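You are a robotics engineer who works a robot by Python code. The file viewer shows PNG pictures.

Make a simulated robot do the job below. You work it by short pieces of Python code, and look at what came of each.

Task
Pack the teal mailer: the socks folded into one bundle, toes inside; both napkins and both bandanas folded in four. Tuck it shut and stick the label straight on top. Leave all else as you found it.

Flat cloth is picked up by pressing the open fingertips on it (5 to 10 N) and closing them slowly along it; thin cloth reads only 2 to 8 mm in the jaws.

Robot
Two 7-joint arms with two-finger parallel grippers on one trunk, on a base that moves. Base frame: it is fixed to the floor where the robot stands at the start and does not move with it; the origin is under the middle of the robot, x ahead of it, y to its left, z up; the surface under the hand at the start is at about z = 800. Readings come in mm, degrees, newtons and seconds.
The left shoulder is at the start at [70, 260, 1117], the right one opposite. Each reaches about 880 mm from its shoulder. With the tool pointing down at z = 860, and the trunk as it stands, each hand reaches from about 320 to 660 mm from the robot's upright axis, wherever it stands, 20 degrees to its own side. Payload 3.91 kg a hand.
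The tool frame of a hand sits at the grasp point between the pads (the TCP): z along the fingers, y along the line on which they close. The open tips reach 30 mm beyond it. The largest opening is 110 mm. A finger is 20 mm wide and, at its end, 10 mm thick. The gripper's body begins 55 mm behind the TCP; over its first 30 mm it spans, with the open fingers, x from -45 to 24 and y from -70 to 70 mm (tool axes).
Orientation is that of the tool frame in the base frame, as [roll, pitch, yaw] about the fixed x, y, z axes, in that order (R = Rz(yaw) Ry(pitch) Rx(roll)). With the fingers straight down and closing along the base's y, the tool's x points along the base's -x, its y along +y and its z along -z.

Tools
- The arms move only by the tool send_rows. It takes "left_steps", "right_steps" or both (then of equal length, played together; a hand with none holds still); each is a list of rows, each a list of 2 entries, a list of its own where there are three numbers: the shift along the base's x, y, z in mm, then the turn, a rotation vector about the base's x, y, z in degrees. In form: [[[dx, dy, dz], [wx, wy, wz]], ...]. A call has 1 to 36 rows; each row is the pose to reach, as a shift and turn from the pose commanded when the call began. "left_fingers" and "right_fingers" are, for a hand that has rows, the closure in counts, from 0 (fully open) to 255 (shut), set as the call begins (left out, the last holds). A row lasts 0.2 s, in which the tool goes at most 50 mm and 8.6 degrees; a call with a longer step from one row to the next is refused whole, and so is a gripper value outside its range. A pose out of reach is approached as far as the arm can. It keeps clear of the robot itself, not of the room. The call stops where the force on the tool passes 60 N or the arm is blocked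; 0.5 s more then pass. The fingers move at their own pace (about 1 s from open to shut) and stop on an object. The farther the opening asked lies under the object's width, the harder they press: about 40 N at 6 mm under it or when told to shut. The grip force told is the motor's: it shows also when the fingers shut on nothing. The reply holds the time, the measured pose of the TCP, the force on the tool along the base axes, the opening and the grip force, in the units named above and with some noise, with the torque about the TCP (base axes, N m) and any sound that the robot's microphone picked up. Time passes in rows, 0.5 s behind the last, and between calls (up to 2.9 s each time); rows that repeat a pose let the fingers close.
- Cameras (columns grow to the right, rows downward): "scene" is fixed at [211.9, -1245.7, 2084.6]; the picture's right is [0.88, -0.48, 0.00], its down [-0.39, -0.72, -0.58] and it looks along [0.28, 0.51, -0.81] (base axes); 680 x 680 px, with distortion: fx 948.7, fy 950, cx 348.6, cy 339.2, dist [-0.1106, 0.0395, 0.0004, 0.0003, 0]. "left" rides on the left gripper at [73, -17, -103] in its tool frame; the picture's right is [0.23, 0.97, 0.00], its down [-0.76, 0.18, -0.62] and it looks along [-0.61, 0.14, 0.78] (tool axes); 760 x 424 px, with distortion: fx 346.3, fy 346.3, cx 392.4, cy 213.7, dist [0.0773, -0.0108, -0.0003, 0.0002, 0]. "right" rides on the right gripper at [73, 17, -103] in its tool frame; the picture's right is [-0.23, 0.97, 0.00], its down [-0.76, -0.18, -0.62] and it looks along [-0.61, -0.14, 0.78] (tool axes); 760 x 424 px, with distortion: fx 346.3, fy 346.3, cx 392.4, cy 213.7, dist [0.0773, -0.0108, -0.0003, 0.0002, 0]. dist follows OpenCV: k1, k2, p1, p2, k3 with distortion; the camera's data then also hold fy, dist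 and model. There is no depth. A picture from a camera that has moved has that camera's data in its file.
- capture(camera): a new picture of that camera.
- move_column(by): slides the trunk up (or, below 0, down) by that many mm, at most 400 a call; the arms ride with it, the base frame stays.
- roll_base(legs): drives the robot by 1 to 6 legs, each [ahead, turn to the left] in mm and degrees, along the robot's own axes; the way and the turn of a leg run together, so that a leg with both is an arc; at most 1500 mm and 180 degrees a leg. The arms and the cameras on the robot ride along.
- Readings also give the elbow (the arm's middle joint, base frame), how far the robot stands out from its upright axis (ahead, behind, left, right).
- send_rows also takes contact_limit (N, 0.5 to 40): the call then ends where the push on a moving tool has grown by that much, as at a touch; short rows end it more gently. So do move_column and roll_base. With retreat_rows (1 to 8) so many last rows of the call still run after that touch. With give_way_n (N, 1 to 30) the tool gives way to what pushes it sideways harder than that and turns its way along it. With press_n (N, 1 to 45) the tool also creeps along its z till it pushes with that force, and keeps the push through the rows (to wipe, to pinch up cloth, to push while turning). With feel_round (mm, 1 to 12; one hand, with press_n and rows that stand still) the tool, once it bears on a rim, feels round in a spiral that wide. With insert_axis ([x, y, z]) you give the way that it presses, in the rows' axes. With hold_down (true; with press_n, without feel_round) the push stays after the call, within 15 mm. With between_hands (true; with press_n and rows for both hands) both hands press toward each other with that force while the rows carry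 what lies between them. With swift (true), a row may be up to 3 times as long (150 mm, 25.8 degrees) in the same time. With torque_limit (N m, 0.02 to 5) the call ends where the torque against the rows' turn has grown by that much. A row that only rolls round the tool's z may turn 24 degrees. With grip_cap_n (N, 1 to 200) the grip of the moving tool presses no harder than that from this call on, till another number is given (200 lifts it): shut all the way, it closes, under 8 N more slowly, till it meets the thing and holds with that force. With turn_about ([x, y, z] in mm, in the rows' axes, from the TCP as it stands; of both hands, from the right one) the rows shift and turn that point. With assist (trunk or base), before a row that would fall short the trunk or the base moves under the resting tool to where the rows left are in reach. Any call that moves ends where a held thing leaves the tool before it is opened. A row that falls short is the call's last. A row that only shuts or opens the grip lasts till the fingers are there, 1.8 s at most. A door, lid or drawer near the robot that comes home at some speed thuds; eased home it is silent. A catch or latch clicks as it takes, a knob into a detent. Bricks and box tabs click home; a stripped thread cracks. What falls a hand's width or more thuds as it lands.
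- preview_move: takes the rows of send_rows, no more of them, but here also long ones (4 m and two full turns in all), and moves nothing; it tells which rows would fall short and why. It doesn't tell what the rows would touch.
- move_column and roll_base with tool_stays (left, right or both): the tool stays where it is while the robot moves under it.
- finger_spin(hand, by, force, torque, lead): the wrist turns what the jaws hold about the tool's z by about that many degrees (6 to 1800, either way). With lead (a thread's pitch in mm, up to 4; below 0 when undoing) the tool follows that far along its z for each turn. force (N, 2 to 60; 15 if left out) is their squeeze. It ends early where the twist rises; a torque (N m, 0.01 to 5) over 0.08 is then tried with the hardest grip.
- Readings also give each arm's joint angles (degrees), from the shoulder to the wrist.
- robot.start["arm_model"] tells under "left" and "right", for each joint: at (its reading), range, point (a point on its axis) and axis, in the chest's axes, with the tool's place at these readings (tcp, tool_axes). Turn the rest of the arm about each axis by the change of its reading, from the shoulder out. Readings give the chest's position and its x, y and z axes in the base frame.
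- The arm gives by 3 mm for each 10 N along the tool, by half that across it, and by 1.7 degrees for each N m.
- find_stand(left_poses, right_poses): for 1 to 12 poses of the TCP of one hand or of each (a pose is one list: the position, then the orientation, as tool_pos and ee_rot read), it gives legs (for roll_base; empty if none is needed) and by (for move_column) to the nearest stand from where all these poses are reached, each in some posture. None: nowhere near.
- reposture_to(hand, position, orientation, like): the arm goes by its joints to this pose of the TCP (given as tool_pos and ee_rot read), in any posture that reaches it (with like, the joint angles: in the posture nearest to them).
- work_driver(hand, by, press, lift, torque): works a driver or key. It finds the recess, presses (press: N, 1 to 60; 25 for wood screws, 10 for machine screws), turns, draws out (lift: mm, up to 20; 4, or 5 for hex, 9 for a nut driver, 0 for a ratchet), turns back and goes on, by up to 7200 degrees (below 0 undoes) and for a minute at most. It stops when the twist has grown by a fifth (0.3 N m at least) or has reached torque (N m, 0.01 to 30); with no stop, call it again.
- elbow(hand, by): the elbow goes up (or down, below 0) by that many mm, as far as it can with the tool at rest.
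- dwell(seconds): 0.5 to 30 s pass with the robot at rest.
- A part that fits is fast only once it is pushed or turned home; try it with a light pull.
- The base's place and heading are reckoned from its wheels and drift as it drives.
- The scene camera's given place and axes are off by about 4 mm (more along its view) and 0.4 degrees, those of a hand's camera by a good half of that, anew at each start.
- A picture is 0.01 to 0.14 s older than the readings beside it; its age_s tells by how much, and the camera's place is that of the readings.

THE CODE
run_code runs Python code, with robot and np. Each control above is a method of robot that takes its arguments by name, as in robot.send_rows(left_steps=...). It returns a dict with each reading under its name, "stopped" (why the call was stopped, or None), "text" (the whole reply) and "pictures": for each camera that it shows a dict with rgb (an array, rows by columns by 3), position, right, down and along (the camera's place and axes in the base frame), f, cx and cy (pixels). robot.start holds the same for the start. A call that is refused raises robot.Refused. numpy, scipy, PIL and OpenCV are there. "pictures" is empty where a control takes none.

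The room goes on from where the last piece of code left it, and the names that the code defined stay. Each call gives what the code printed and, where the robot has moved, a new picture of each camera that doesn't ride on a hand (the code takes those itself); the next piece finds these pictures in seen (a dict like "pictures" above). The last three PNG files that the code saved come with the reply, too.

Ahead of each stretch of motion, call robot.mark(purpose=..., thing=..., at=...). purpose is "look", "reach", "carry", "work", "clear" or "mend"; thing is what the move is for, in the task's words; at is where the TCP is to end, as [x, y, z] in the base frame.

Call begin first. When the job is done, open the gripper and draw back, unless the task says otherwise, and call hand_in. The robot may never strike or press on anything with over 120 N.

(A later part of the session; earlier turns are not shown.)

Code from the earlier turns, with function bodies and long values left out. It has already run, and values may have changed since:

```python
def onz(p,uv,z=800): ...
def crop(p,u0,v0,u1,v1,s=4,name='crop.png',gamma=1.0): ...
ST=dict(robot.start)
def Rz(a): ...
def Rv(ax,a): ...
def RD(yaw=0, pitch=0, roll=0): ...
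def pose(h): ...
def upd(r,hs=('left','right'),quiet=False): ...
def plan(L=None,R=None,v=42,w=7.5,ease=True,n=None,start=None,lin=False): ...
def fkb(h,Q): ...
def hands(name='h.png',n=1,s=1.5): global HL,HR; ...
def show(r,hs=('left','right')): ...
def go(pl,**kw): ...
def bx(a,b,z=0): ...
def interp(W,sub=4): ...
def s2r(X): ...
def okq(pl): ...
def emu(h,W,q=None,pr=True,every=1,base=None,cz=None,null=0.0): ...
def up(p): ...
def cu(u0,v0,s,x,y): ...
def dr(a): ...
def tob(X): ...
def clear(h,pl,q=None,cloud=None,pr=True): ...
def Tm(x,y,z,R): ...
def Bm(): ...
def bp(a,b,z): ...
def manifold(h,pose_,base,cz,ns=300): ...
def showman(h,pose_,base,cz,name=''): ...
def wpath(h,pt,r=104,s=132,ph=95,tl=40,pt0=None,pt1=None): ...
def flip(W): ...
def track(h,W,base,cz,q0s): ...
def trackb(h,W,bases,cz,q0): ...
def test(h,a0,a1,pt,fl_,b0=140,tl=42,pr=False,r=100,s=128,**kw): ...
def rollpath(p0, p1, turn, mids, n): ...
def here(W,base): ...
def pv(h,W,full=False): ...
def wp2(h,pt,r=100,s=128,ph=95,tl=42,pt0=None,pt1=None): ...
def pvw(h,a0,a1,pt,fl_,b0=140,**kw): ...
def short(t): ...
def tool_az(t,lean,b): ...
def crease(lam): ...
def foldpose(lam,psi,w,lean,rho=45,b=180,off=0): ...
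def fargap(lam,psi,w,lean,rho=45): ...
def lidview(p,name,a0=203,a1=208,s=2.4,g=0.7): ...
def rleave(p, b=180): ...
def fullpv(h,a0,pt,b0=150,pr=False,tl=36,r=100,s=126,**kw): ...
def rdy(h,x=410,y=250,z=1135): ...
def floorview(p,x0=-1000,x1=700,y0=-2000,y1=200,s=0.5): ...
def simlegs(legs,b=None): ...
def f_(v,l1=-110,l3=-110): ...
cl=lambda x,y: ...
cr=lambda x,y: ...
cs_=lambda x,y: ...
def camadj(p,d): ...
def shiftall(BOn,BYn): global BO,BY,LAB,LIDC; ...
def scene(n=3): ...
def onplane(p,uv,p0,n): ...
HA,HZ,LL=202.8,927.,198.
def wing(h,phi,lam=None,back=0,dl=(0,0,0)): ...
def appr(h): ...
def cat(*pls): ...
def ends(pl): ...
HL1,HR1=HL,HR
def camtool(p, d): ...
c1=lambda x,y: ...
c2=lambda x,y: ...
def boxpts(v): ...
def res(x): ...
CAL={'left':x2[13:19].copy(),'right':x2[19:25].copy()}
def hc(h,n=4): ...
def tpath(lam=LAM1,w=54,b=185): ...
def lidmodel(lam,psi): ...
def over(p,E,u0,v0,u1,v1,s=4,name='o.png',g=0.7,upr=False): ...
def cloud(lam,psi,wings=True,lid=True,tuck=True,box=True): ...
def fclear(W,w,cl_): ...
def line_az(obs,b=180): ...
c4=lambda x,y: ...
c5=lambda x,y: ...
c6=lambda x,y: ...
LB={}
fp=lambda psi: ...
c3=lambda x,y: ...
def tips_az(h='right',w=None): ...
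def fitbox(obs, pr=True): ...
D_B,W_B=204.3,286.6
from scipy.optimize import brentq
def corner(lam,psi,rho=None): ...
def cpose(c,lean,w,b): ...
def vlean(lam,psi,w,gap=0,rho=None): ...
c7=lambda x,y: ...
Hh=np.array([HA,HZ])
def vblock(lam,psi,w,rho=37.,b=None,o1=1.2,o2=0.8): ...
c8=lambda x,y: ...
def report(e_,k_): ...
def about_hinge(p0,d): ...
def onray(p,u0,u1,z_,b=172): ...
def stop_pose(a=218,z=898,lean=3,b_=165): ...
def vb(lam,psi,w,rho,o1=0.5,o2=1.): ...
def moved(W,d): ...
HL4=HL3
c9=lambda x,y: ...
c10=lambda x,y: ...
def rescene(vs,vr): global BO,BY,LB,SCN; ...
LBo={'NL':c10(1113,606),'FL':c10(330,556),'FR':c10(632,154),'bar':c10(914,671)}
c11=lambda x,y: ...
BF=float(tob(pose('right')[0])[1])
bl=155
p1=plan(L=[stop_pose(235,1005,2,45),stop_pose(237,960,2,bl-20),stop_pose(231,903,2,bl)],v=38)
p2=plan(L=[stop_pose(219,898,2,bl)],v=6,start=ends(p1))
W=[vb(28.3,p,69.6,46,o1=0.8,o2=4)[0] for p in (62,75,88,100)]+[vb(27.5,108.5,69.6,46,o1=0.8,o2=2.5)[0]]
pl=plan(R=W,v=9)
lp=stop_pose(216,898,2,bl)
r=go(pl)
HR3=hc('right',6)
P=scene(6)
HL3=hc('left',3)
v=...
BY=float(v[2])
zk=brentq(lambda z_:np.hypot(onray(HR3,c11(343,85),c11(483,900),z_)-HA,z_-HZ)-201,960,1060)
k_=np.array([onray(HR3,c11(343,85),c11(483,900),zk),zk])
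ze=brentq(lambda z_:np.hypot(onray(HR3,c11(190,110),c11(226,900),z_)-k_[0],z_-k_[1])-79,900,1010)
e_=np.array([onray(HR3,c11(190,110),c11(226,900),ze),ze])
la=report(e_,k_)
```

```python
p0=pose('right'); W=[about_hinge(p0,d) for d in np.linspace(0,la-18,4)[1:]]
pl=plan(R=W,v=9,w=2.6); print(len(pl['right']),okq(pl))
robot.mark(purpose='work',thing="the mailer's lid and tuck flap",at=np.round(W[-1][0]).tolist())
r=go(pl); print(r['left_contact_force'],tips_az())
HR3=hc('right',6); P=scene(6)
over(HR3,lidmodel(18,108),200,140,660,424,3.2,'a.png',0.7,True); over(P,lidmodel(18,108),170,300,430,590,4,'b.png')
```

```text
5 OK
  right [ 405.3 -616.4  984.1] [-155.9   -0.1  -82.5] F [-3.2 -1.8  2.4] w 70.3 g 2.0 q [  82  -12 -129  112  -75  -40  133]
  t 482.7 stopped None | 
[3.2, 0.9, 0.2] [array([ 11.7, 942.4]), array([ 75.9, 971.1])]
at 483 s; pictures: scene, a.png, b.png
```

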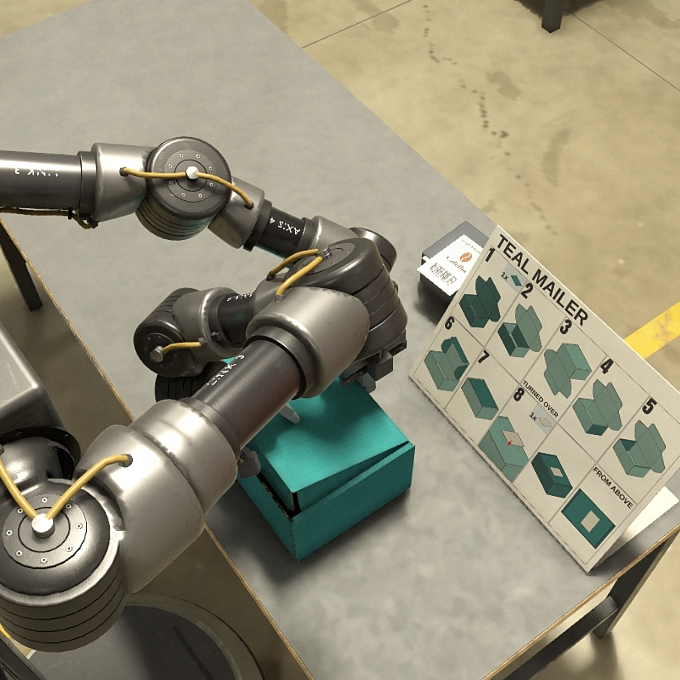

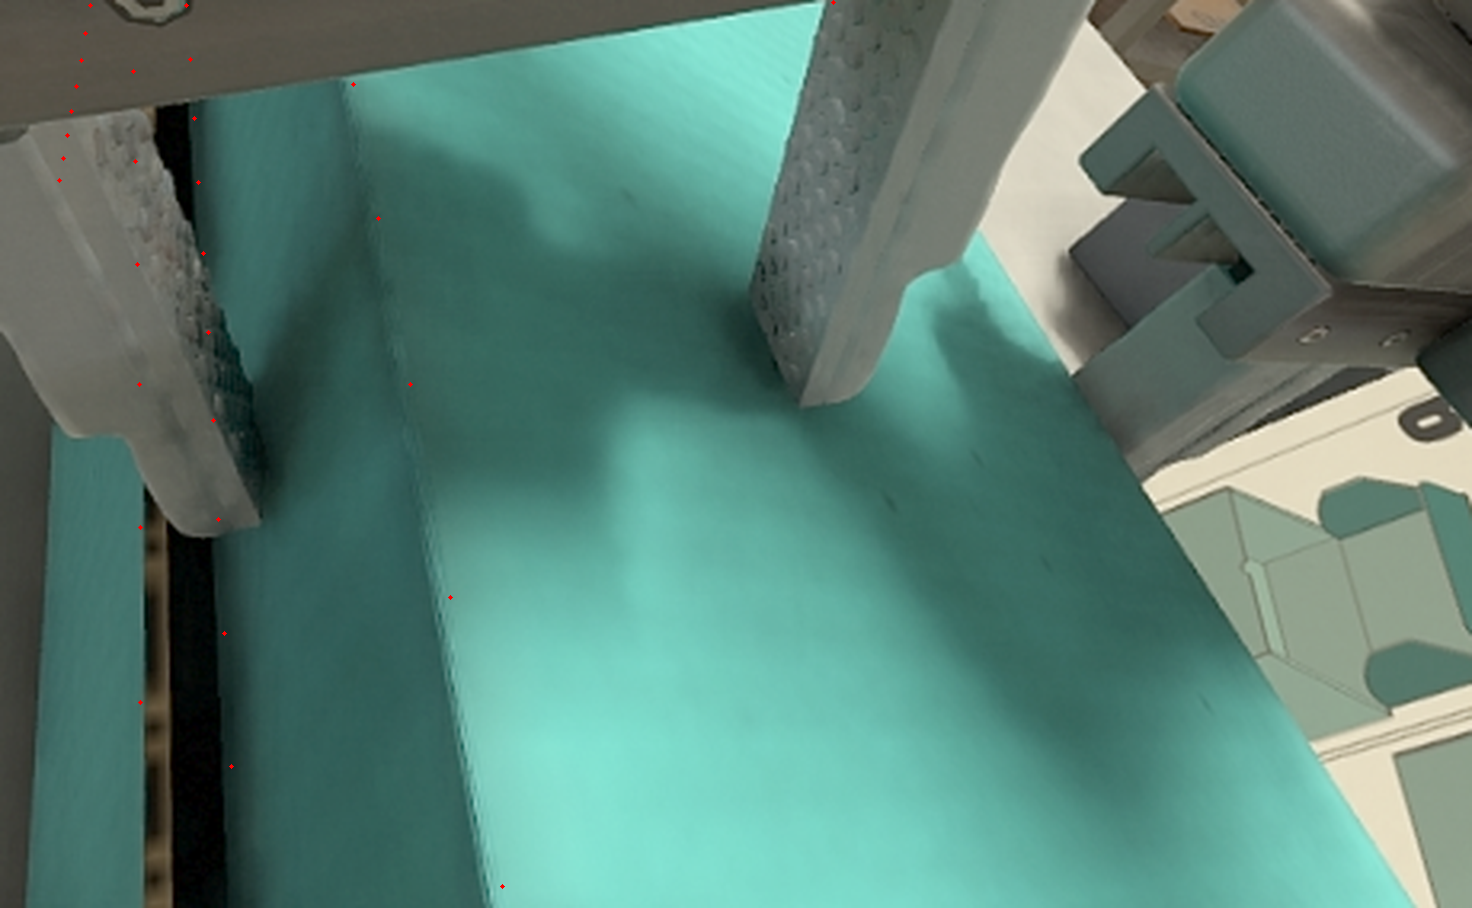

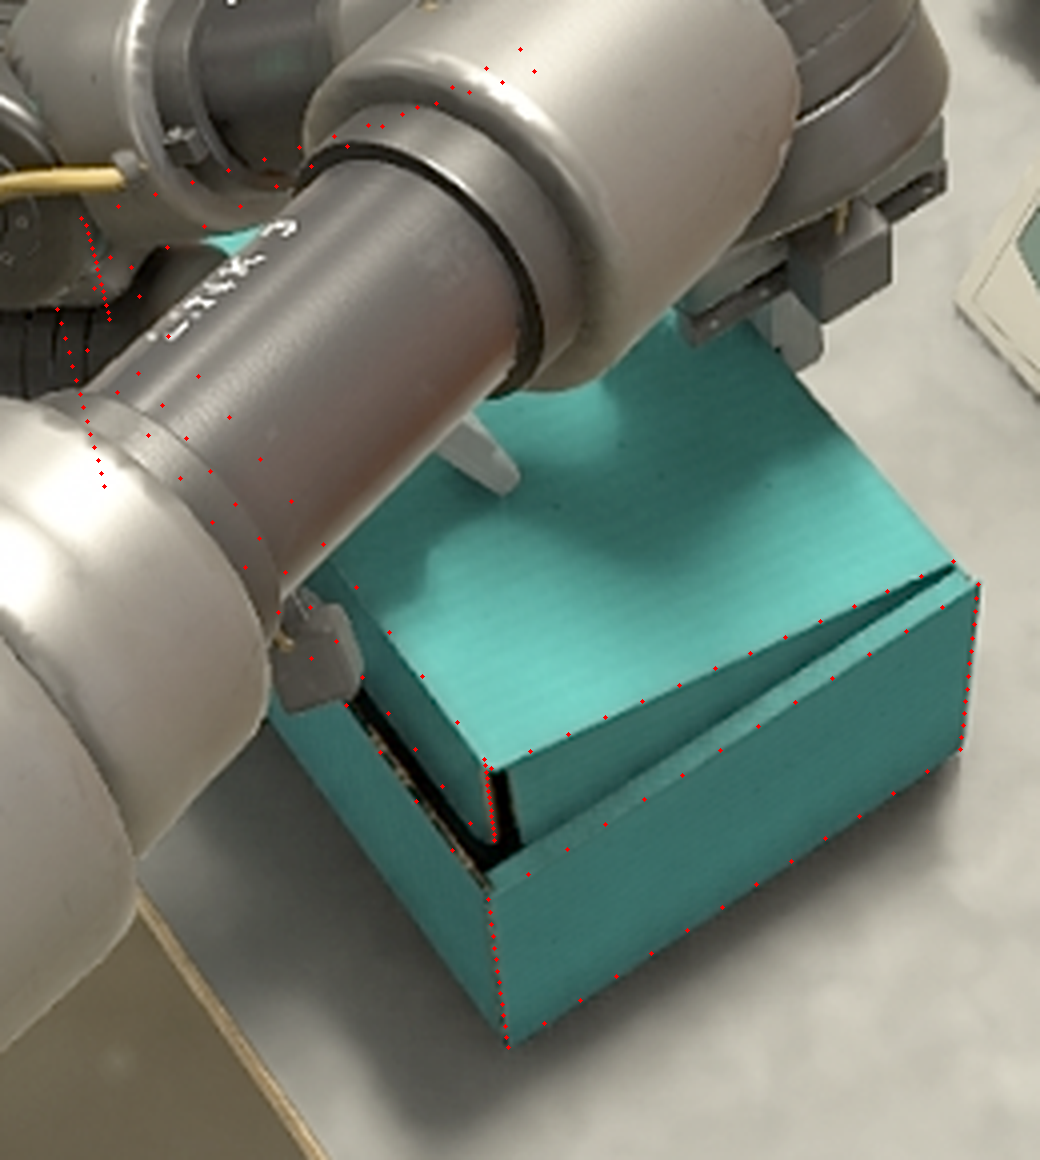

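```python
def farpose(lam,lean,w=92,s=134.,off=1.5):
    c=Hh+s*dr(180-lam)+off*dr(90-lam); return tool_az(c-w/2*dr(lean),lean,BF)
W=[farpose(18,15,off=2.5),farpose(14,8),farpose(7,6),farpose(0,5)]
pl=plan(R=W,v=11,w=5); print(len(pl['right']),okq(pl)); print([np.round(tob(p+R@[0,46,30])[[0,2]]).tolist() for p,R in pl['right']])
robot.mark(purpose='work',thing="the mailer's lid",at=np.round(W[-1][0]).tolist())
r=go(pl,rw=92,grip_cap_n=200); print(r['left_contact_force'],tips_az(),r['text'][-200:])
HR3=hc('right',6); P=scene(6)
over(HR3,lidmodel(0,90),150,140,660,424,3,'a.png',0.7,True); over(P,lidmodel(0,90),170,300,430,590,4,'b.png')
```

```text
7 OK
[[-4.0, 941.0], [-11.0, 946.0], [-15.0, 948.0], [-19.0, 945.0], [-21.0, 936.0], [-23.0, 925.0], [-23.0, 920.0]]
  right [ 394.5 -617.   953.9] [-174.5    0.   -82. ] F [0.5 0.1 1.3] w 92.4 g 0.0 q [  79   -3 -124  104  -62  -24  109]
  t 484.6 stopped None | 
[0.1, 0.3, 0.3] [array([-22.4, 919.6]), array([ 69.6, 928.5])] y, heading: [24.2, -651.7, 10.4]
stands out: [620.0, 280.0, 330.0, 320.0]
chest position: [25.7, -652.6, 1425.3]
chest axes: [[0.9839, 0.1785, 0.0001], [-0.1785, 0.9839, 0.0], [-0.0001, -0.0001, 1.0]]
at 485 s; pictures: scene, a.png, b.png
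```

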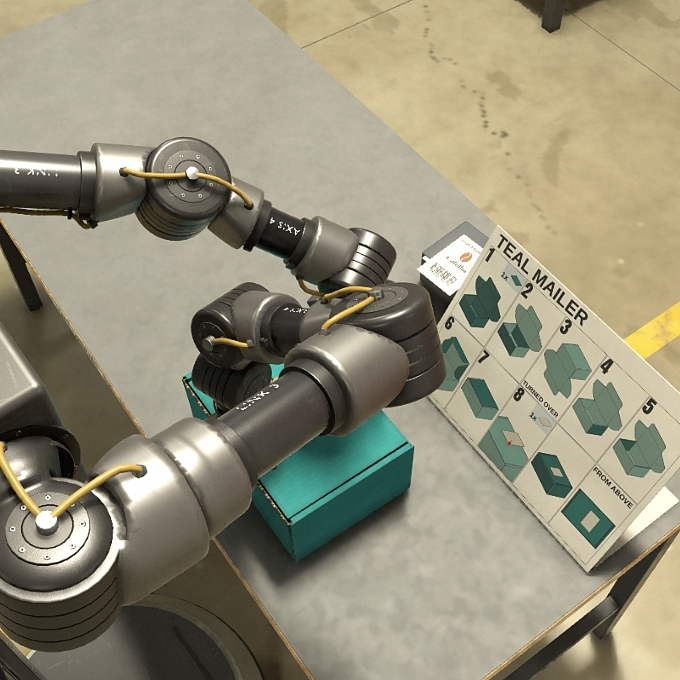

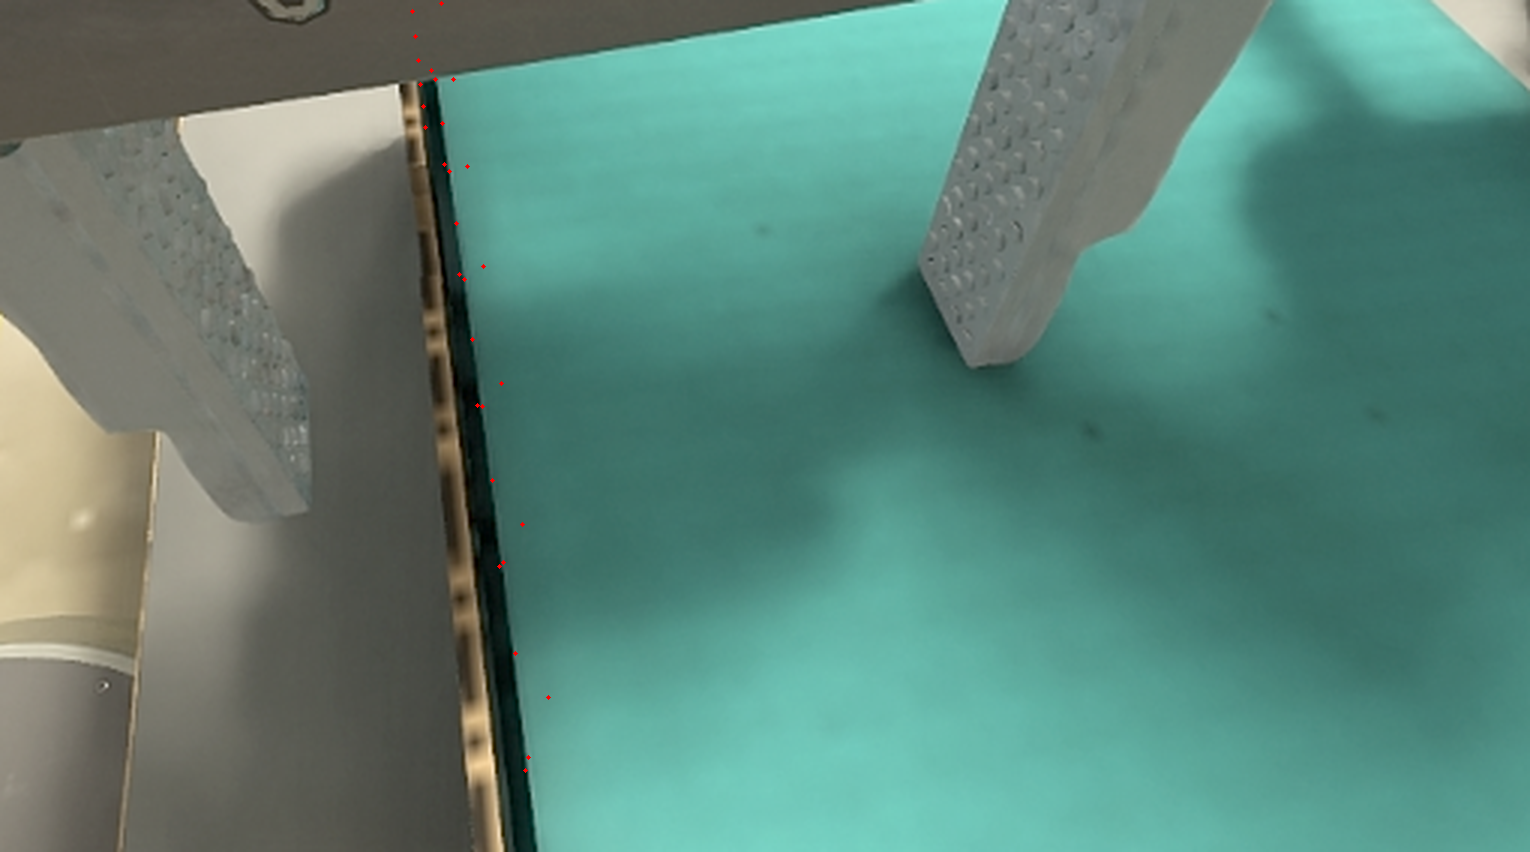

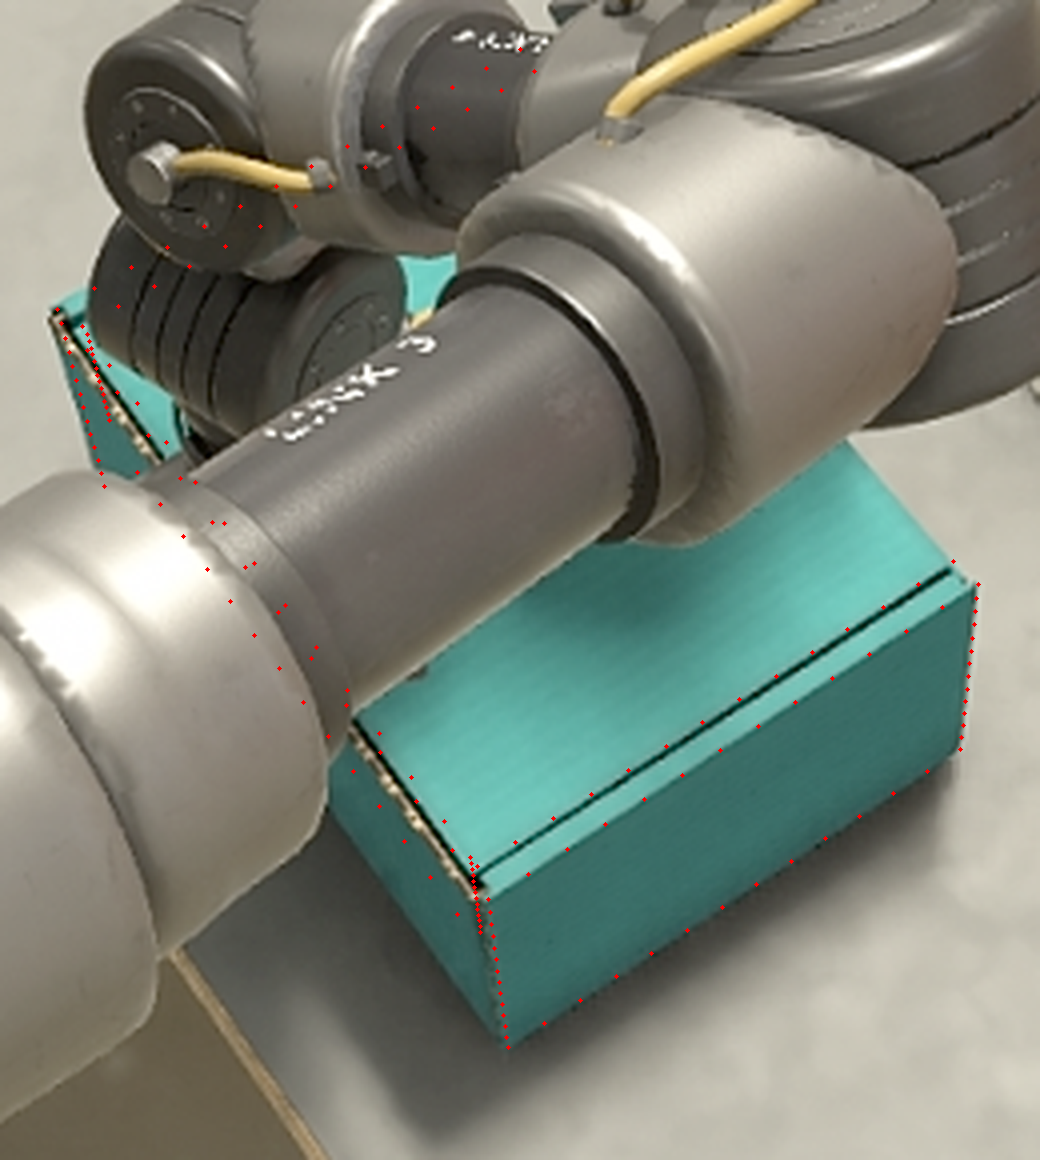

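```python
p0=pose('right'); pl={'right':[(p0[0]-[0,0,d],p0[1]) for d in (1.2,2.4,3.0)]}
r=go(pl,contact_limit=6); print(tips_az(),[l for l in r['text'].split('\n') if 'sound' in l or 'click' in l])
HR3=hc('right',6); P=scene(6)
crop(up(HR3),150,140,660,424,3,'a.png',0.7); crop(P,260,420,430,570,7,'b.png',0.7)
```

```text
right [ 394.5 -617.   951.6] [-174.5    0.   -82. ] F [-0.1 -0.3  2.8] w 92.4 g 0.4 q [  79   -3 -124  104  -62  -24  109]
  t 485.5 stopped None | 
[array([-22.4, 917.3]), array([ 69.6, 926.2])] []
at 486 s; pictures: scene, a.png, b.png
```

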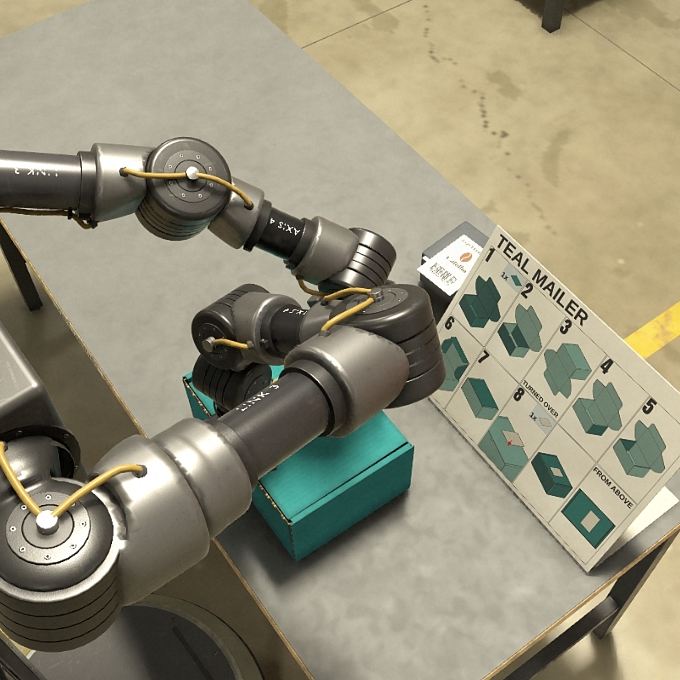

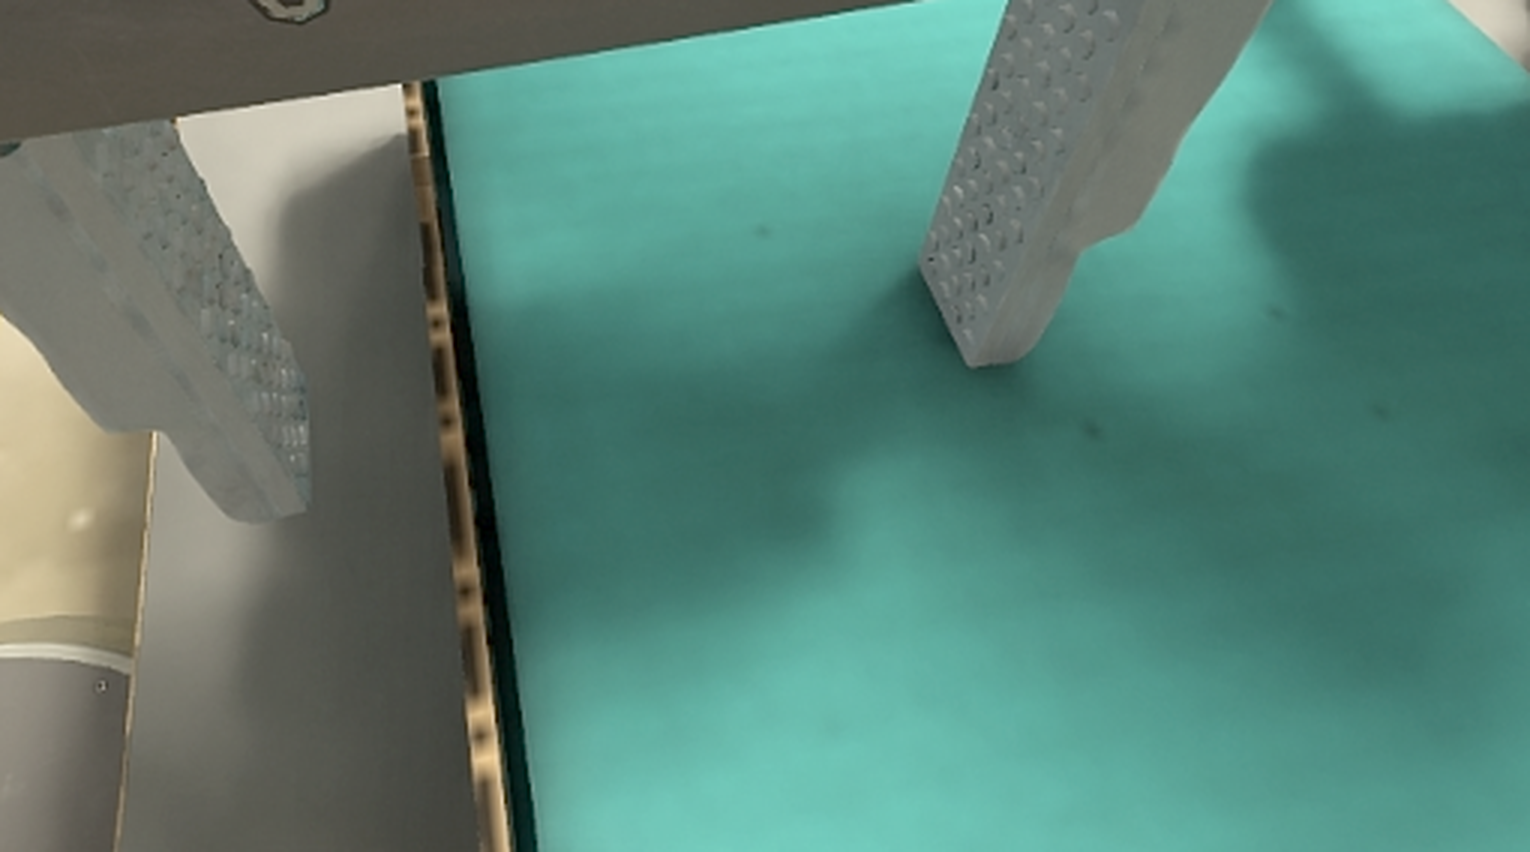

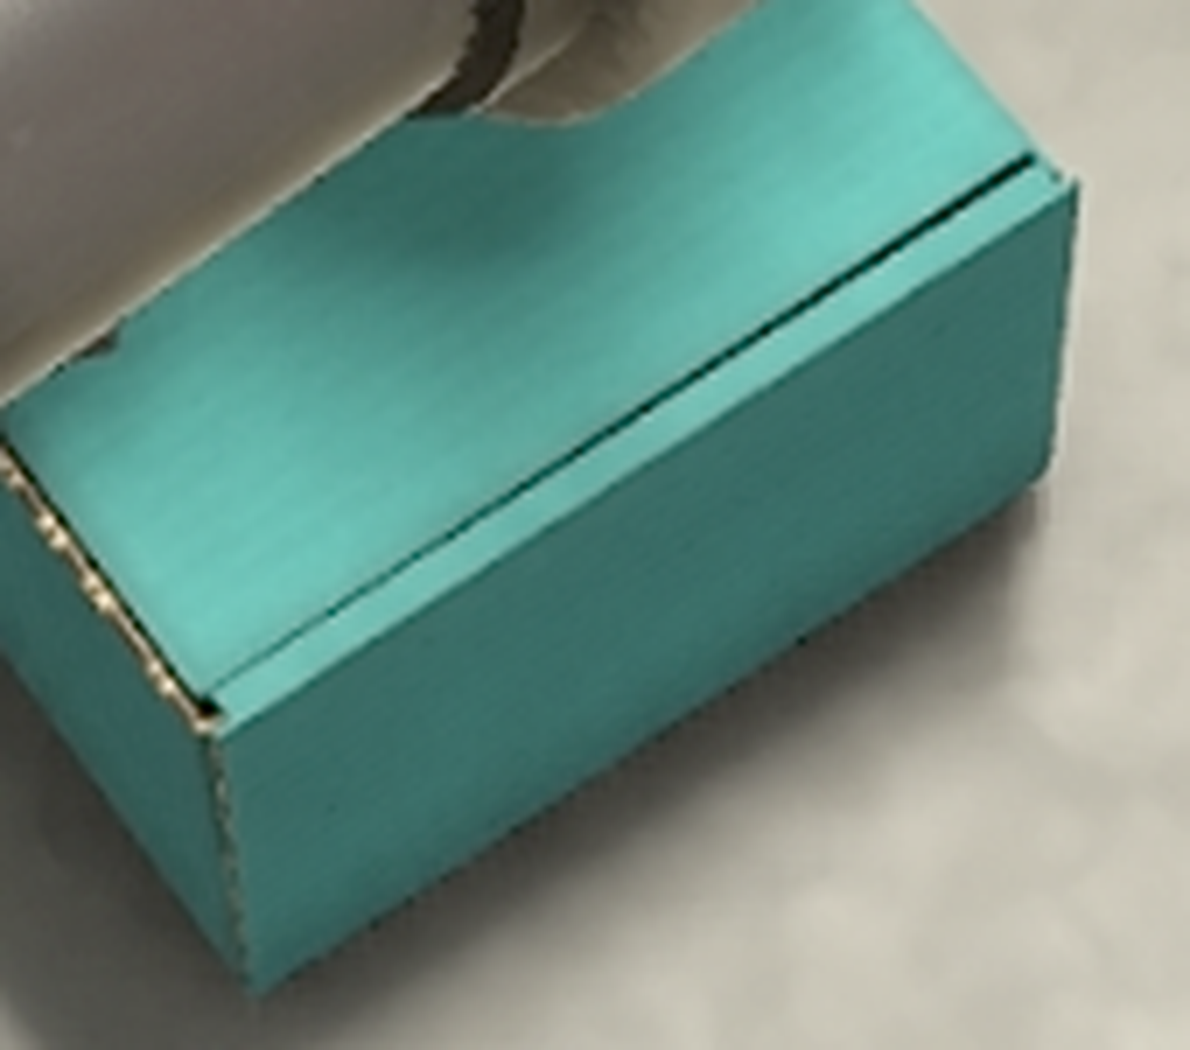

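```python
for k,uv in LBo.items(): LB[k]=onz(HL4,uv,872.5)[0]
LB['NR']=LB['NL']+LB['FR']-LB['FL']
def labframe():
    u=(LB['FL']-LB['NL']+LB['FR']-LB['NR']); w=(LB['NR']-LB['NL']+LB['FR']-LB['FL']); hd=(np.degrees(np.arctan2(u[1],u[0]))*.6+(np.degrees(np.arctan2(w[1],w[0]))+90)*.4)
    return (LB['NL']+LB['NR'])/2,hd
LC,LH=labframe(); print(tob(LC).round(1),LH,LH-BY)
def pick(lean,back=0,up_=3,depth=15.5,db=0):
    R=Rv(Rz(LH)[:,1],-lean)@RD(LH-90); p=Tm(*(LC+depth*np.r_[dr(LH),0]+db*np.r_[dr(LH-90),0]+[0,0,up_]),R); return (p[0]-back*R[:,2],R)
def put(lean,a=60,z=940,b_=143.3): return Tm(*bp(a,b_,z),Rv(Bm()[:,1],-lean)@RD(BY-90))
def closedcloud():
    o=[(a,b_,930) for a in np.linspace(0,204,30) for b_ in np.linspace(0,286,40)]+[(a,b_,z) for a in (0,204) for b_ in np.linspace(0,286,40) for z in (900,870,840)]+[(a,b_,z) for b_ in (0,286) for a in np.linspace(0,204,30) for z in (900,870,840)]
    return np.array([bx(*p) for p in o])
CB=closedcloud()
HLc=camtool(HL1,CAL['left'])
cardc=[onz(HL3,cu(0,100,2,412,507),800)[0]]; print('card corner',tob(cardc[0]).round())
b=ST['robot x, y, heading']; q0=ST['left_joint angles']
for cz in (1425,1340,1280,1220,1160):
    o=[]
    for L_ in (45,50,55,60):
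        W=interp([pose('left'),stop_pose(250,960,10,120),pick(L_,70),pick(L_)],6); E=emu('left',W,cz=cz,pr=False)
        o_=np.array([b[0],b[1],cz]); t_,R_,pts=fkb('left',E[-7:,:7]); pts=pts@Rz(b[2]).T+o_; dm=99
        for k in range(7):
            for A,B,rr in ((pts[k,3],pts[k,4],58),(pts[k,4],pts[k,5],55),(pts[k,5],pts[k,6],55)):
                u=np.clip((CB-A)@(B-A)/((B-A)@(B-A)),0,1); dm=min(dm,np.linalg.norm(CB-A-u[:,None]*(B-A),axis=1).min()-rr)
        o.append('L%d e%3.0f cl%3.0f %s'%(L_,E[-7:,7].max(),dm,E[-1,2:7].round().astype(int)))
    print(cz,' | '.join(o))
```

```text
[435.7  41.5 872.5] 14.568100698848294 6.9697592775948065
card corner [322. 129. 800.]
Traceback (most recent call last):
  File "code233", line 21, in <module>
    o_=np.array([b[0],b[1],cz]); t_,R_,pts=fkb('left',E[-7:,:7]); pts=pts@Rz(b[2]).T+o_; dm=99
                                 ^^^^^^^^^
ValueError: too many values to unpack (expected 3)
at 486 s; pictures: none, as the robot has not moved
```

```python
def armclear(h,Q,base,cz,cl_):
    _,_,pts,_=fkb(h,np.array(Q).reshape(-1,7)); pts=pts@Rz(base[2]).T+np.array([base[0],base[1],cz]); dm=999
    for k in range(len(pts)):
        for A,B,rr in ((pts[k,3],pts[k,4],58),(pts[k,4],pts[k,5],55),(pts[k,5],pts[k,6],55)):
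            u=np.clip((cl_-A)@(B-A)/((B-A)@(B-A)),0,1); dm=min(dm,np.linalg.norm(cl_-A-u[:,None]*(B-A),axis=1).min()-rr)
    return dm
for cz in (1425,1360,1300,1240,1180):
    o=[]
    for L_ in (45,50,55,60):
        W=interp([pose('left'),stop_pose(250,960,10,120),pick(L_,55),pick(L_)],6); E=emu('left',W,cz=cz,pr=False)
        o.append('L%d e%3.0f cl%3.0f %s'%(L_,E[-7:,7].max(),armclear('left',E[-7:,:7],b,cz,CB),E[-1,2:7].round().astype(int)))
    print(cz,' | '.join(o))
print('laying')
for cz in (1425,1340,1260):
  for d in (0,100,200,280):
    o=[]
    for L_ in (40,55,68):
        W=interp([pose('left'),stop_pose(250,960,10,120),pick(52,0,90)],6); E=emu('left',W,cz=cz,pr=False)
        W=interp([pick(52,0,90)]+moved([put(L_,70,1000),put(L_)],-d),10); E=emu('left',W,q=E[-1,:7],cz=cz,pr=False)
        o.append('L%d e%3.0f %s'%(L_,E[5:,7].max(),E[-1,:7].round().astype(int)))
    print(cz,d,' | '.join(o))
```

```text
1425 L45 e 39 cl 70 [-60   4   0 -23 -27] | L50 e 37 cl 56 [-78   2   0 -20  -9] | L55 e 37 cl 43 [-97   3   0 -20   9] | L60 e 37 cl 22 [-114    9    0  -26   27]
1360 L45 e 18 cl 81 [-90  23 -20 -30  13] | L50 e  3 cl 62 [-97  10 -14 -23  15] | L55 e  3 cl 43 [-109   14  -11  -25   26] | L60 e  1 cl 22 [-118    9   -7  -25   32]
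1300 L45 e  0 cl 82 [-126   31  -33  -16   54] | L50 e  0 cl 63 [-128   37  -29  -24   57] | L55 e  0 cl 43 [-131   41  -26  -30   59] | L60 e  0 cl 22 [-135   42  -22  -35   61]
1240 L45 e  0 cl 82 [-123   44  -39  -20   58] | L50 e  0 cl 63 [-125   49  -36  -27   60] | L55 e  0 cl 43 [-127   52  -32  -33   62] | L60 e  0 cl 22 [-131   54  -29  -39   64]
1180 L45 e  0 cl 82 [-119   51  -45  -20   60] | L50 e  0 cl 63 [-121   56  -42  -27   62] | L55 e  0 cl 43 [-123   60  -39  -34   64] | L60 e  0 cl 22 [-127   62  -35  -40   66]
laying
1425 0 L40 e  9 [  75  -22 -137  103  -84  -53  141] | L55 e  0 [  34    3  -88   99  -83 -111   79] | L68 e  0 [  56   -6 -135   99  -19 -110   61]
1425 100 L40 e  0 [  72   -6 -120   91  -67  -58   97] | L55 e  0 [  62   -4 -117   89  -66  -82   92] | L68 e  0 [  61   -6 -128   87  -45  -95   82]
1425 200 L40 e  0 [  77   -5 -125   75  -45  -44   76] | L55 e  0 [  73   -7 -131   77  -38  -62   77] | L68 e  0 [  70  -10 -140   74  -27  -75   75]
1425 280 L40 e  0 [  76   -9 -127   54  -37  -29   64] | L55 e  0 [  73   -9 -135   59  -26  -47   66] | L68 e  0 [  69  -12 -144   57  -16  -60   67]
1340 0 L40 e 15 [  90  -22 -130  117  -84  -43  147] | L55 e 58 [  88  -22 -136  116  -84  -54  148] | L68 e 54 [  71   -5 -142  115   10 -114   41]
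1340 100 L40 e  0 [  85   -9 -120  102  -79  -48  116] | L55 e  8 [  87  -22 -138  102  -84  -55  142] | L68 e  0 [  48    3  -90   98  -83 -110   81]
1340 200 L40 e  0 [  85   -3 -117   85  -59  -43   85] | L55 e  0 [  80   -4 -120   88  -59  -64   89] | L68 e  0 [  76   -5 -124   87  -53  -80   87]
1340 280 L40 e  0 [  85   -5 -120   67  -47  -31   69] | L55 e  0 [  83   -5 -126   73  -39  -51   72] | L68 e  0 [  80   -7 -134   74  -30  -65   72]
1260 0 L40 e 15 [ 104  -22 -122  127  -84  -33  151] | L55 e 59 [ 103  -22 -126  128  -84  -42  153] | L68 e 97 [ 101  -22 -131  127  -84  -51  152]
1260 100 L40 e  0 [  98  -10 -117  111  -82  -38  124] | L55 e 12 [ 101  -22 -133  114  -84  -47  146] | L68 e 48 [  99  -22 -137  112  -84  -56  147]
1260 200 L40 e  0 [  94   -2 -113   92  -68  -37   92] | L55 e  0 [  90   -5 -117   96  -75  -57  104] | L68 e  0 [  92  -19 -136   94  -82  -62  133]
1260 280 L40 e  0 [  93   -3 -115   74  -56  -29   74] | L55 e  0 [  91   -3 -119   82  -52  -49   79] | L68 e  0 [  88   -4 -125   83  -46  -66   80]
at 486 s; pictures: none, as the robot has not moved
```

```python
def cardcloud():
    return np.array([bx(322+0.36*(z-800)+0.01*(b_-129),b_+0.07*(z-800),z) for z in np.linspace(800,1110,32) for b_ in np.linspace(125,540,42)])
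CC=cardcloud(); DZ=95; LP=55
pp=pick(LP,60); pp=(pp[0]+[0,0,DZ],pp[1])
rp=Tm(*bp(45,440,1045+DZ),RD(BY+90,15))
L=[stop_pose(232,945,4,148),stop_pose(290,985,25,85),pp]
p0=pose('right'); Rw=[(p0[0]+[0,0,50],p0[1]),Tm(*bp(35,290,1050),RD(BY+90,6)),rp]
pl=plan(L=L,R=Rw,v=42); print(len(pl['left']),okq(pl))
for h in pl: clear(h,pl,cloud=np.r_[CB,CC]); print(fclear(pl[h],ST[h+'_gripper_width'],np.r_[CB,CC]).min(1).round())
robot.mark(purpose='reach',thing="the label",at=np.round(pick(LP)[0]).tolist())
r=go(pl)
P=scene(6); over(P,lidmodel(0,90),170,300,430,590,4,'b.png'); hands(n=2)
```

```text
11 OK
left clear fore,wrist,neck,body,cam [144.  99.  84.  70. 102.] err 0.0
[ 8. 29. 50. 66. 81. 93. 86. 81. 80. 81. 82.]
right clear fore,wrist,neck,body,cam [173. 121. 106.  94. 124.] err 0.0
[ 16.  50.  75.  91. 107. 127. 151. 179. 210. 243. 257.]
  left [ 731.9 -445.8 1022. ] [125.1  -0.1 104.5] F [-0.3  1.2 -0.4] w 0.0 g 29.7 q [  79    1 -126   61  -30  -44   62]
  right [ 454.9 -885.9 1168.3] [179.8  15.2 -82.5] F [ 0.2 -0.1  0.4] w 92.4 g 0.0 q [ 108   61 -116  134  -63    4   74]
  t 488.2 stopped None |
at 488 s; pictures: scene, b.png, h.png
```

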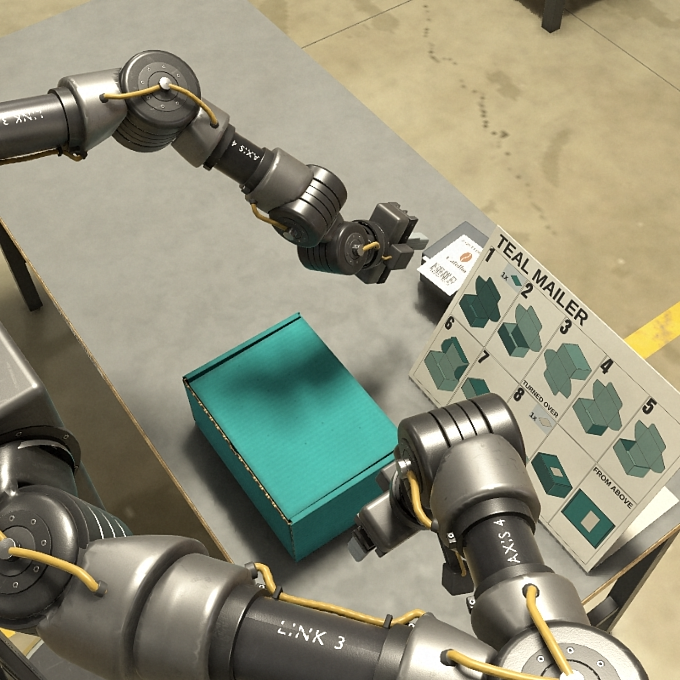

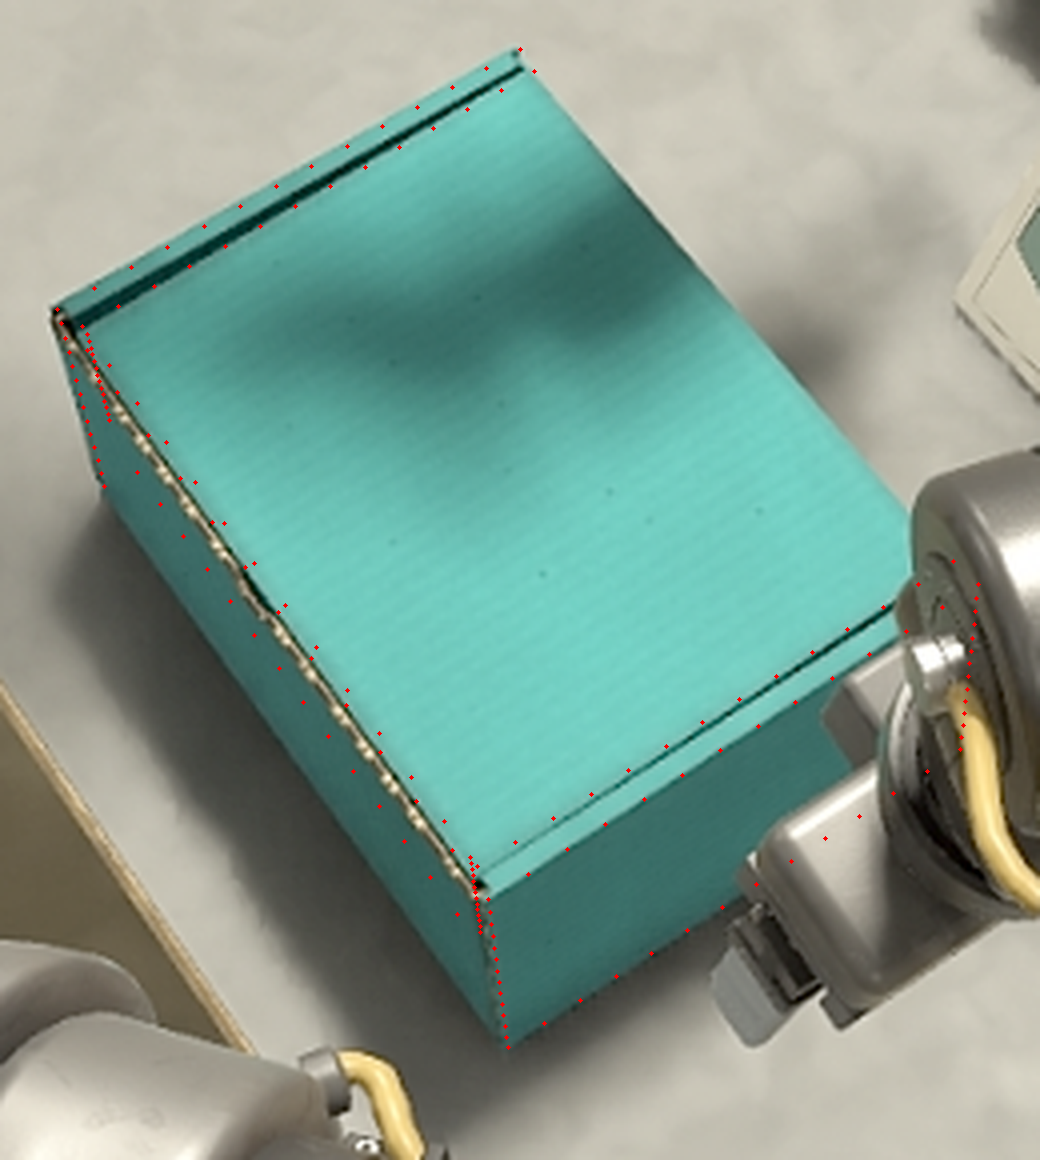

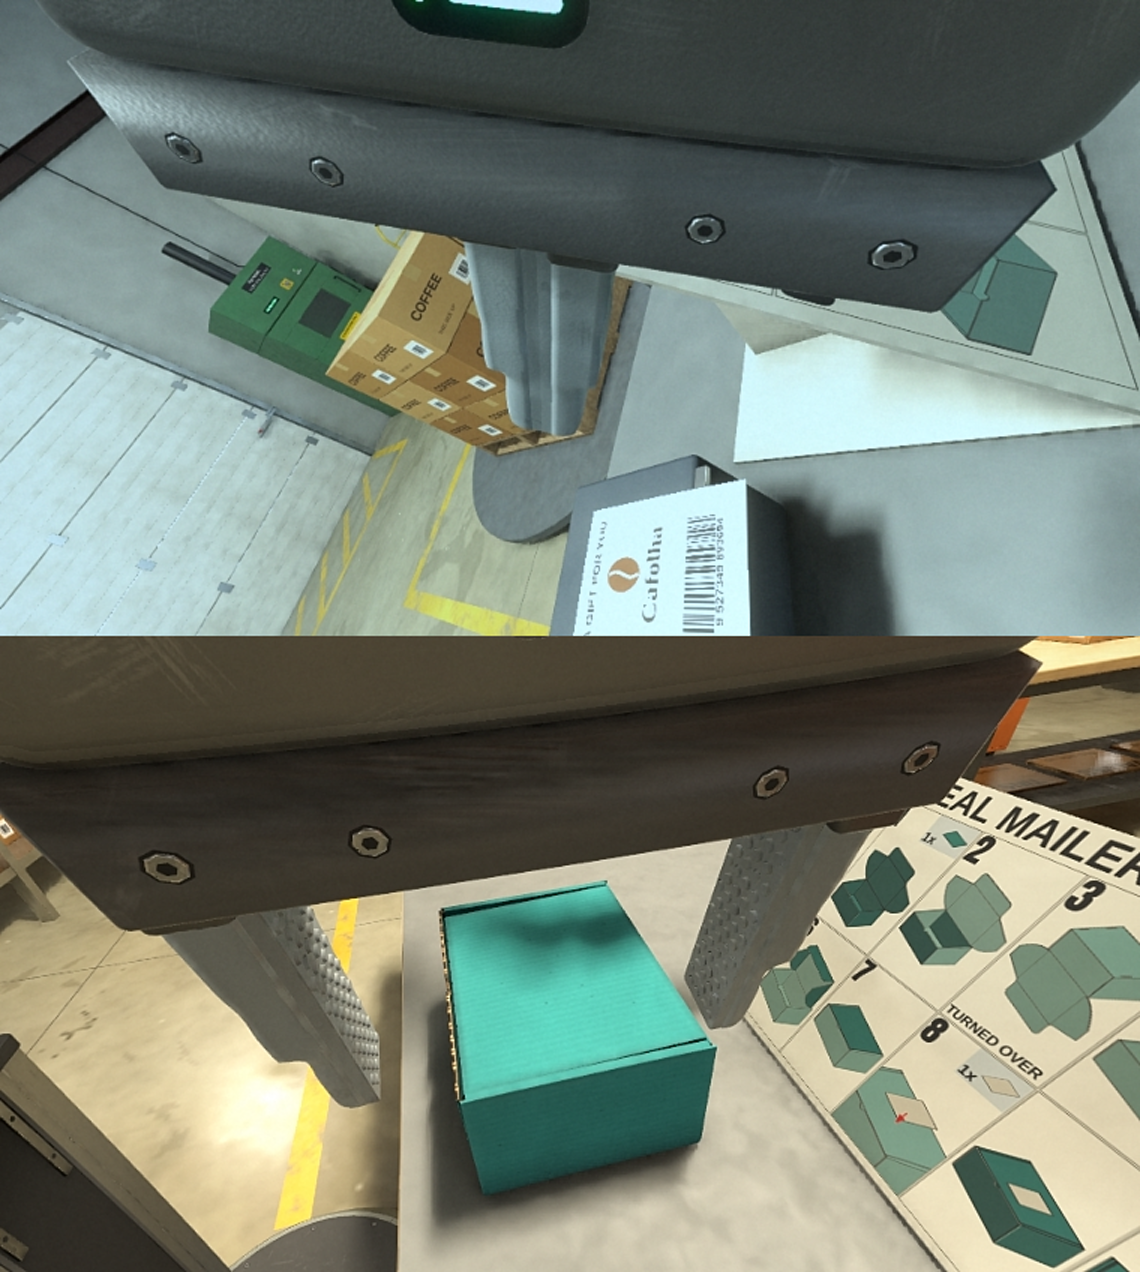

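```python
HL5=hc('left',6); HR5=hc('right',6); P_closed=P
r=upd(robot.move_column(by=-DZ)); print(ST['chest position'],(pose('left')[0]-pick(LP,60)[0]).round(1))
HL6=hc('left',6)
crop(up(HL5),360,290,540,424,7,'a.png',1.3); crop(up(HL6),250,170,560,424,4.5,'b.png',1.2)
```

```text
left [ 731.1 -445.6  927.8] [125.1  -0.1 104.5] F [-0.3  1.2 -0.4] w 0.0 g 29.8 q [  79    1 -126   61  -30  -44   62]
  right [ 454.6 -885.4 1073.8] [179.8  15.1 -82.5] F [0.6 0.  0.6] w 92.4 g 0.1 q [ 109   61 -117  134  -62    4   74]
  t 490.0 stopped None | 
[25.5, -652.5, 1331.7] [-0.9  0.4  0.7]
at 490 s; pictures: scene, a.png, b.png
```

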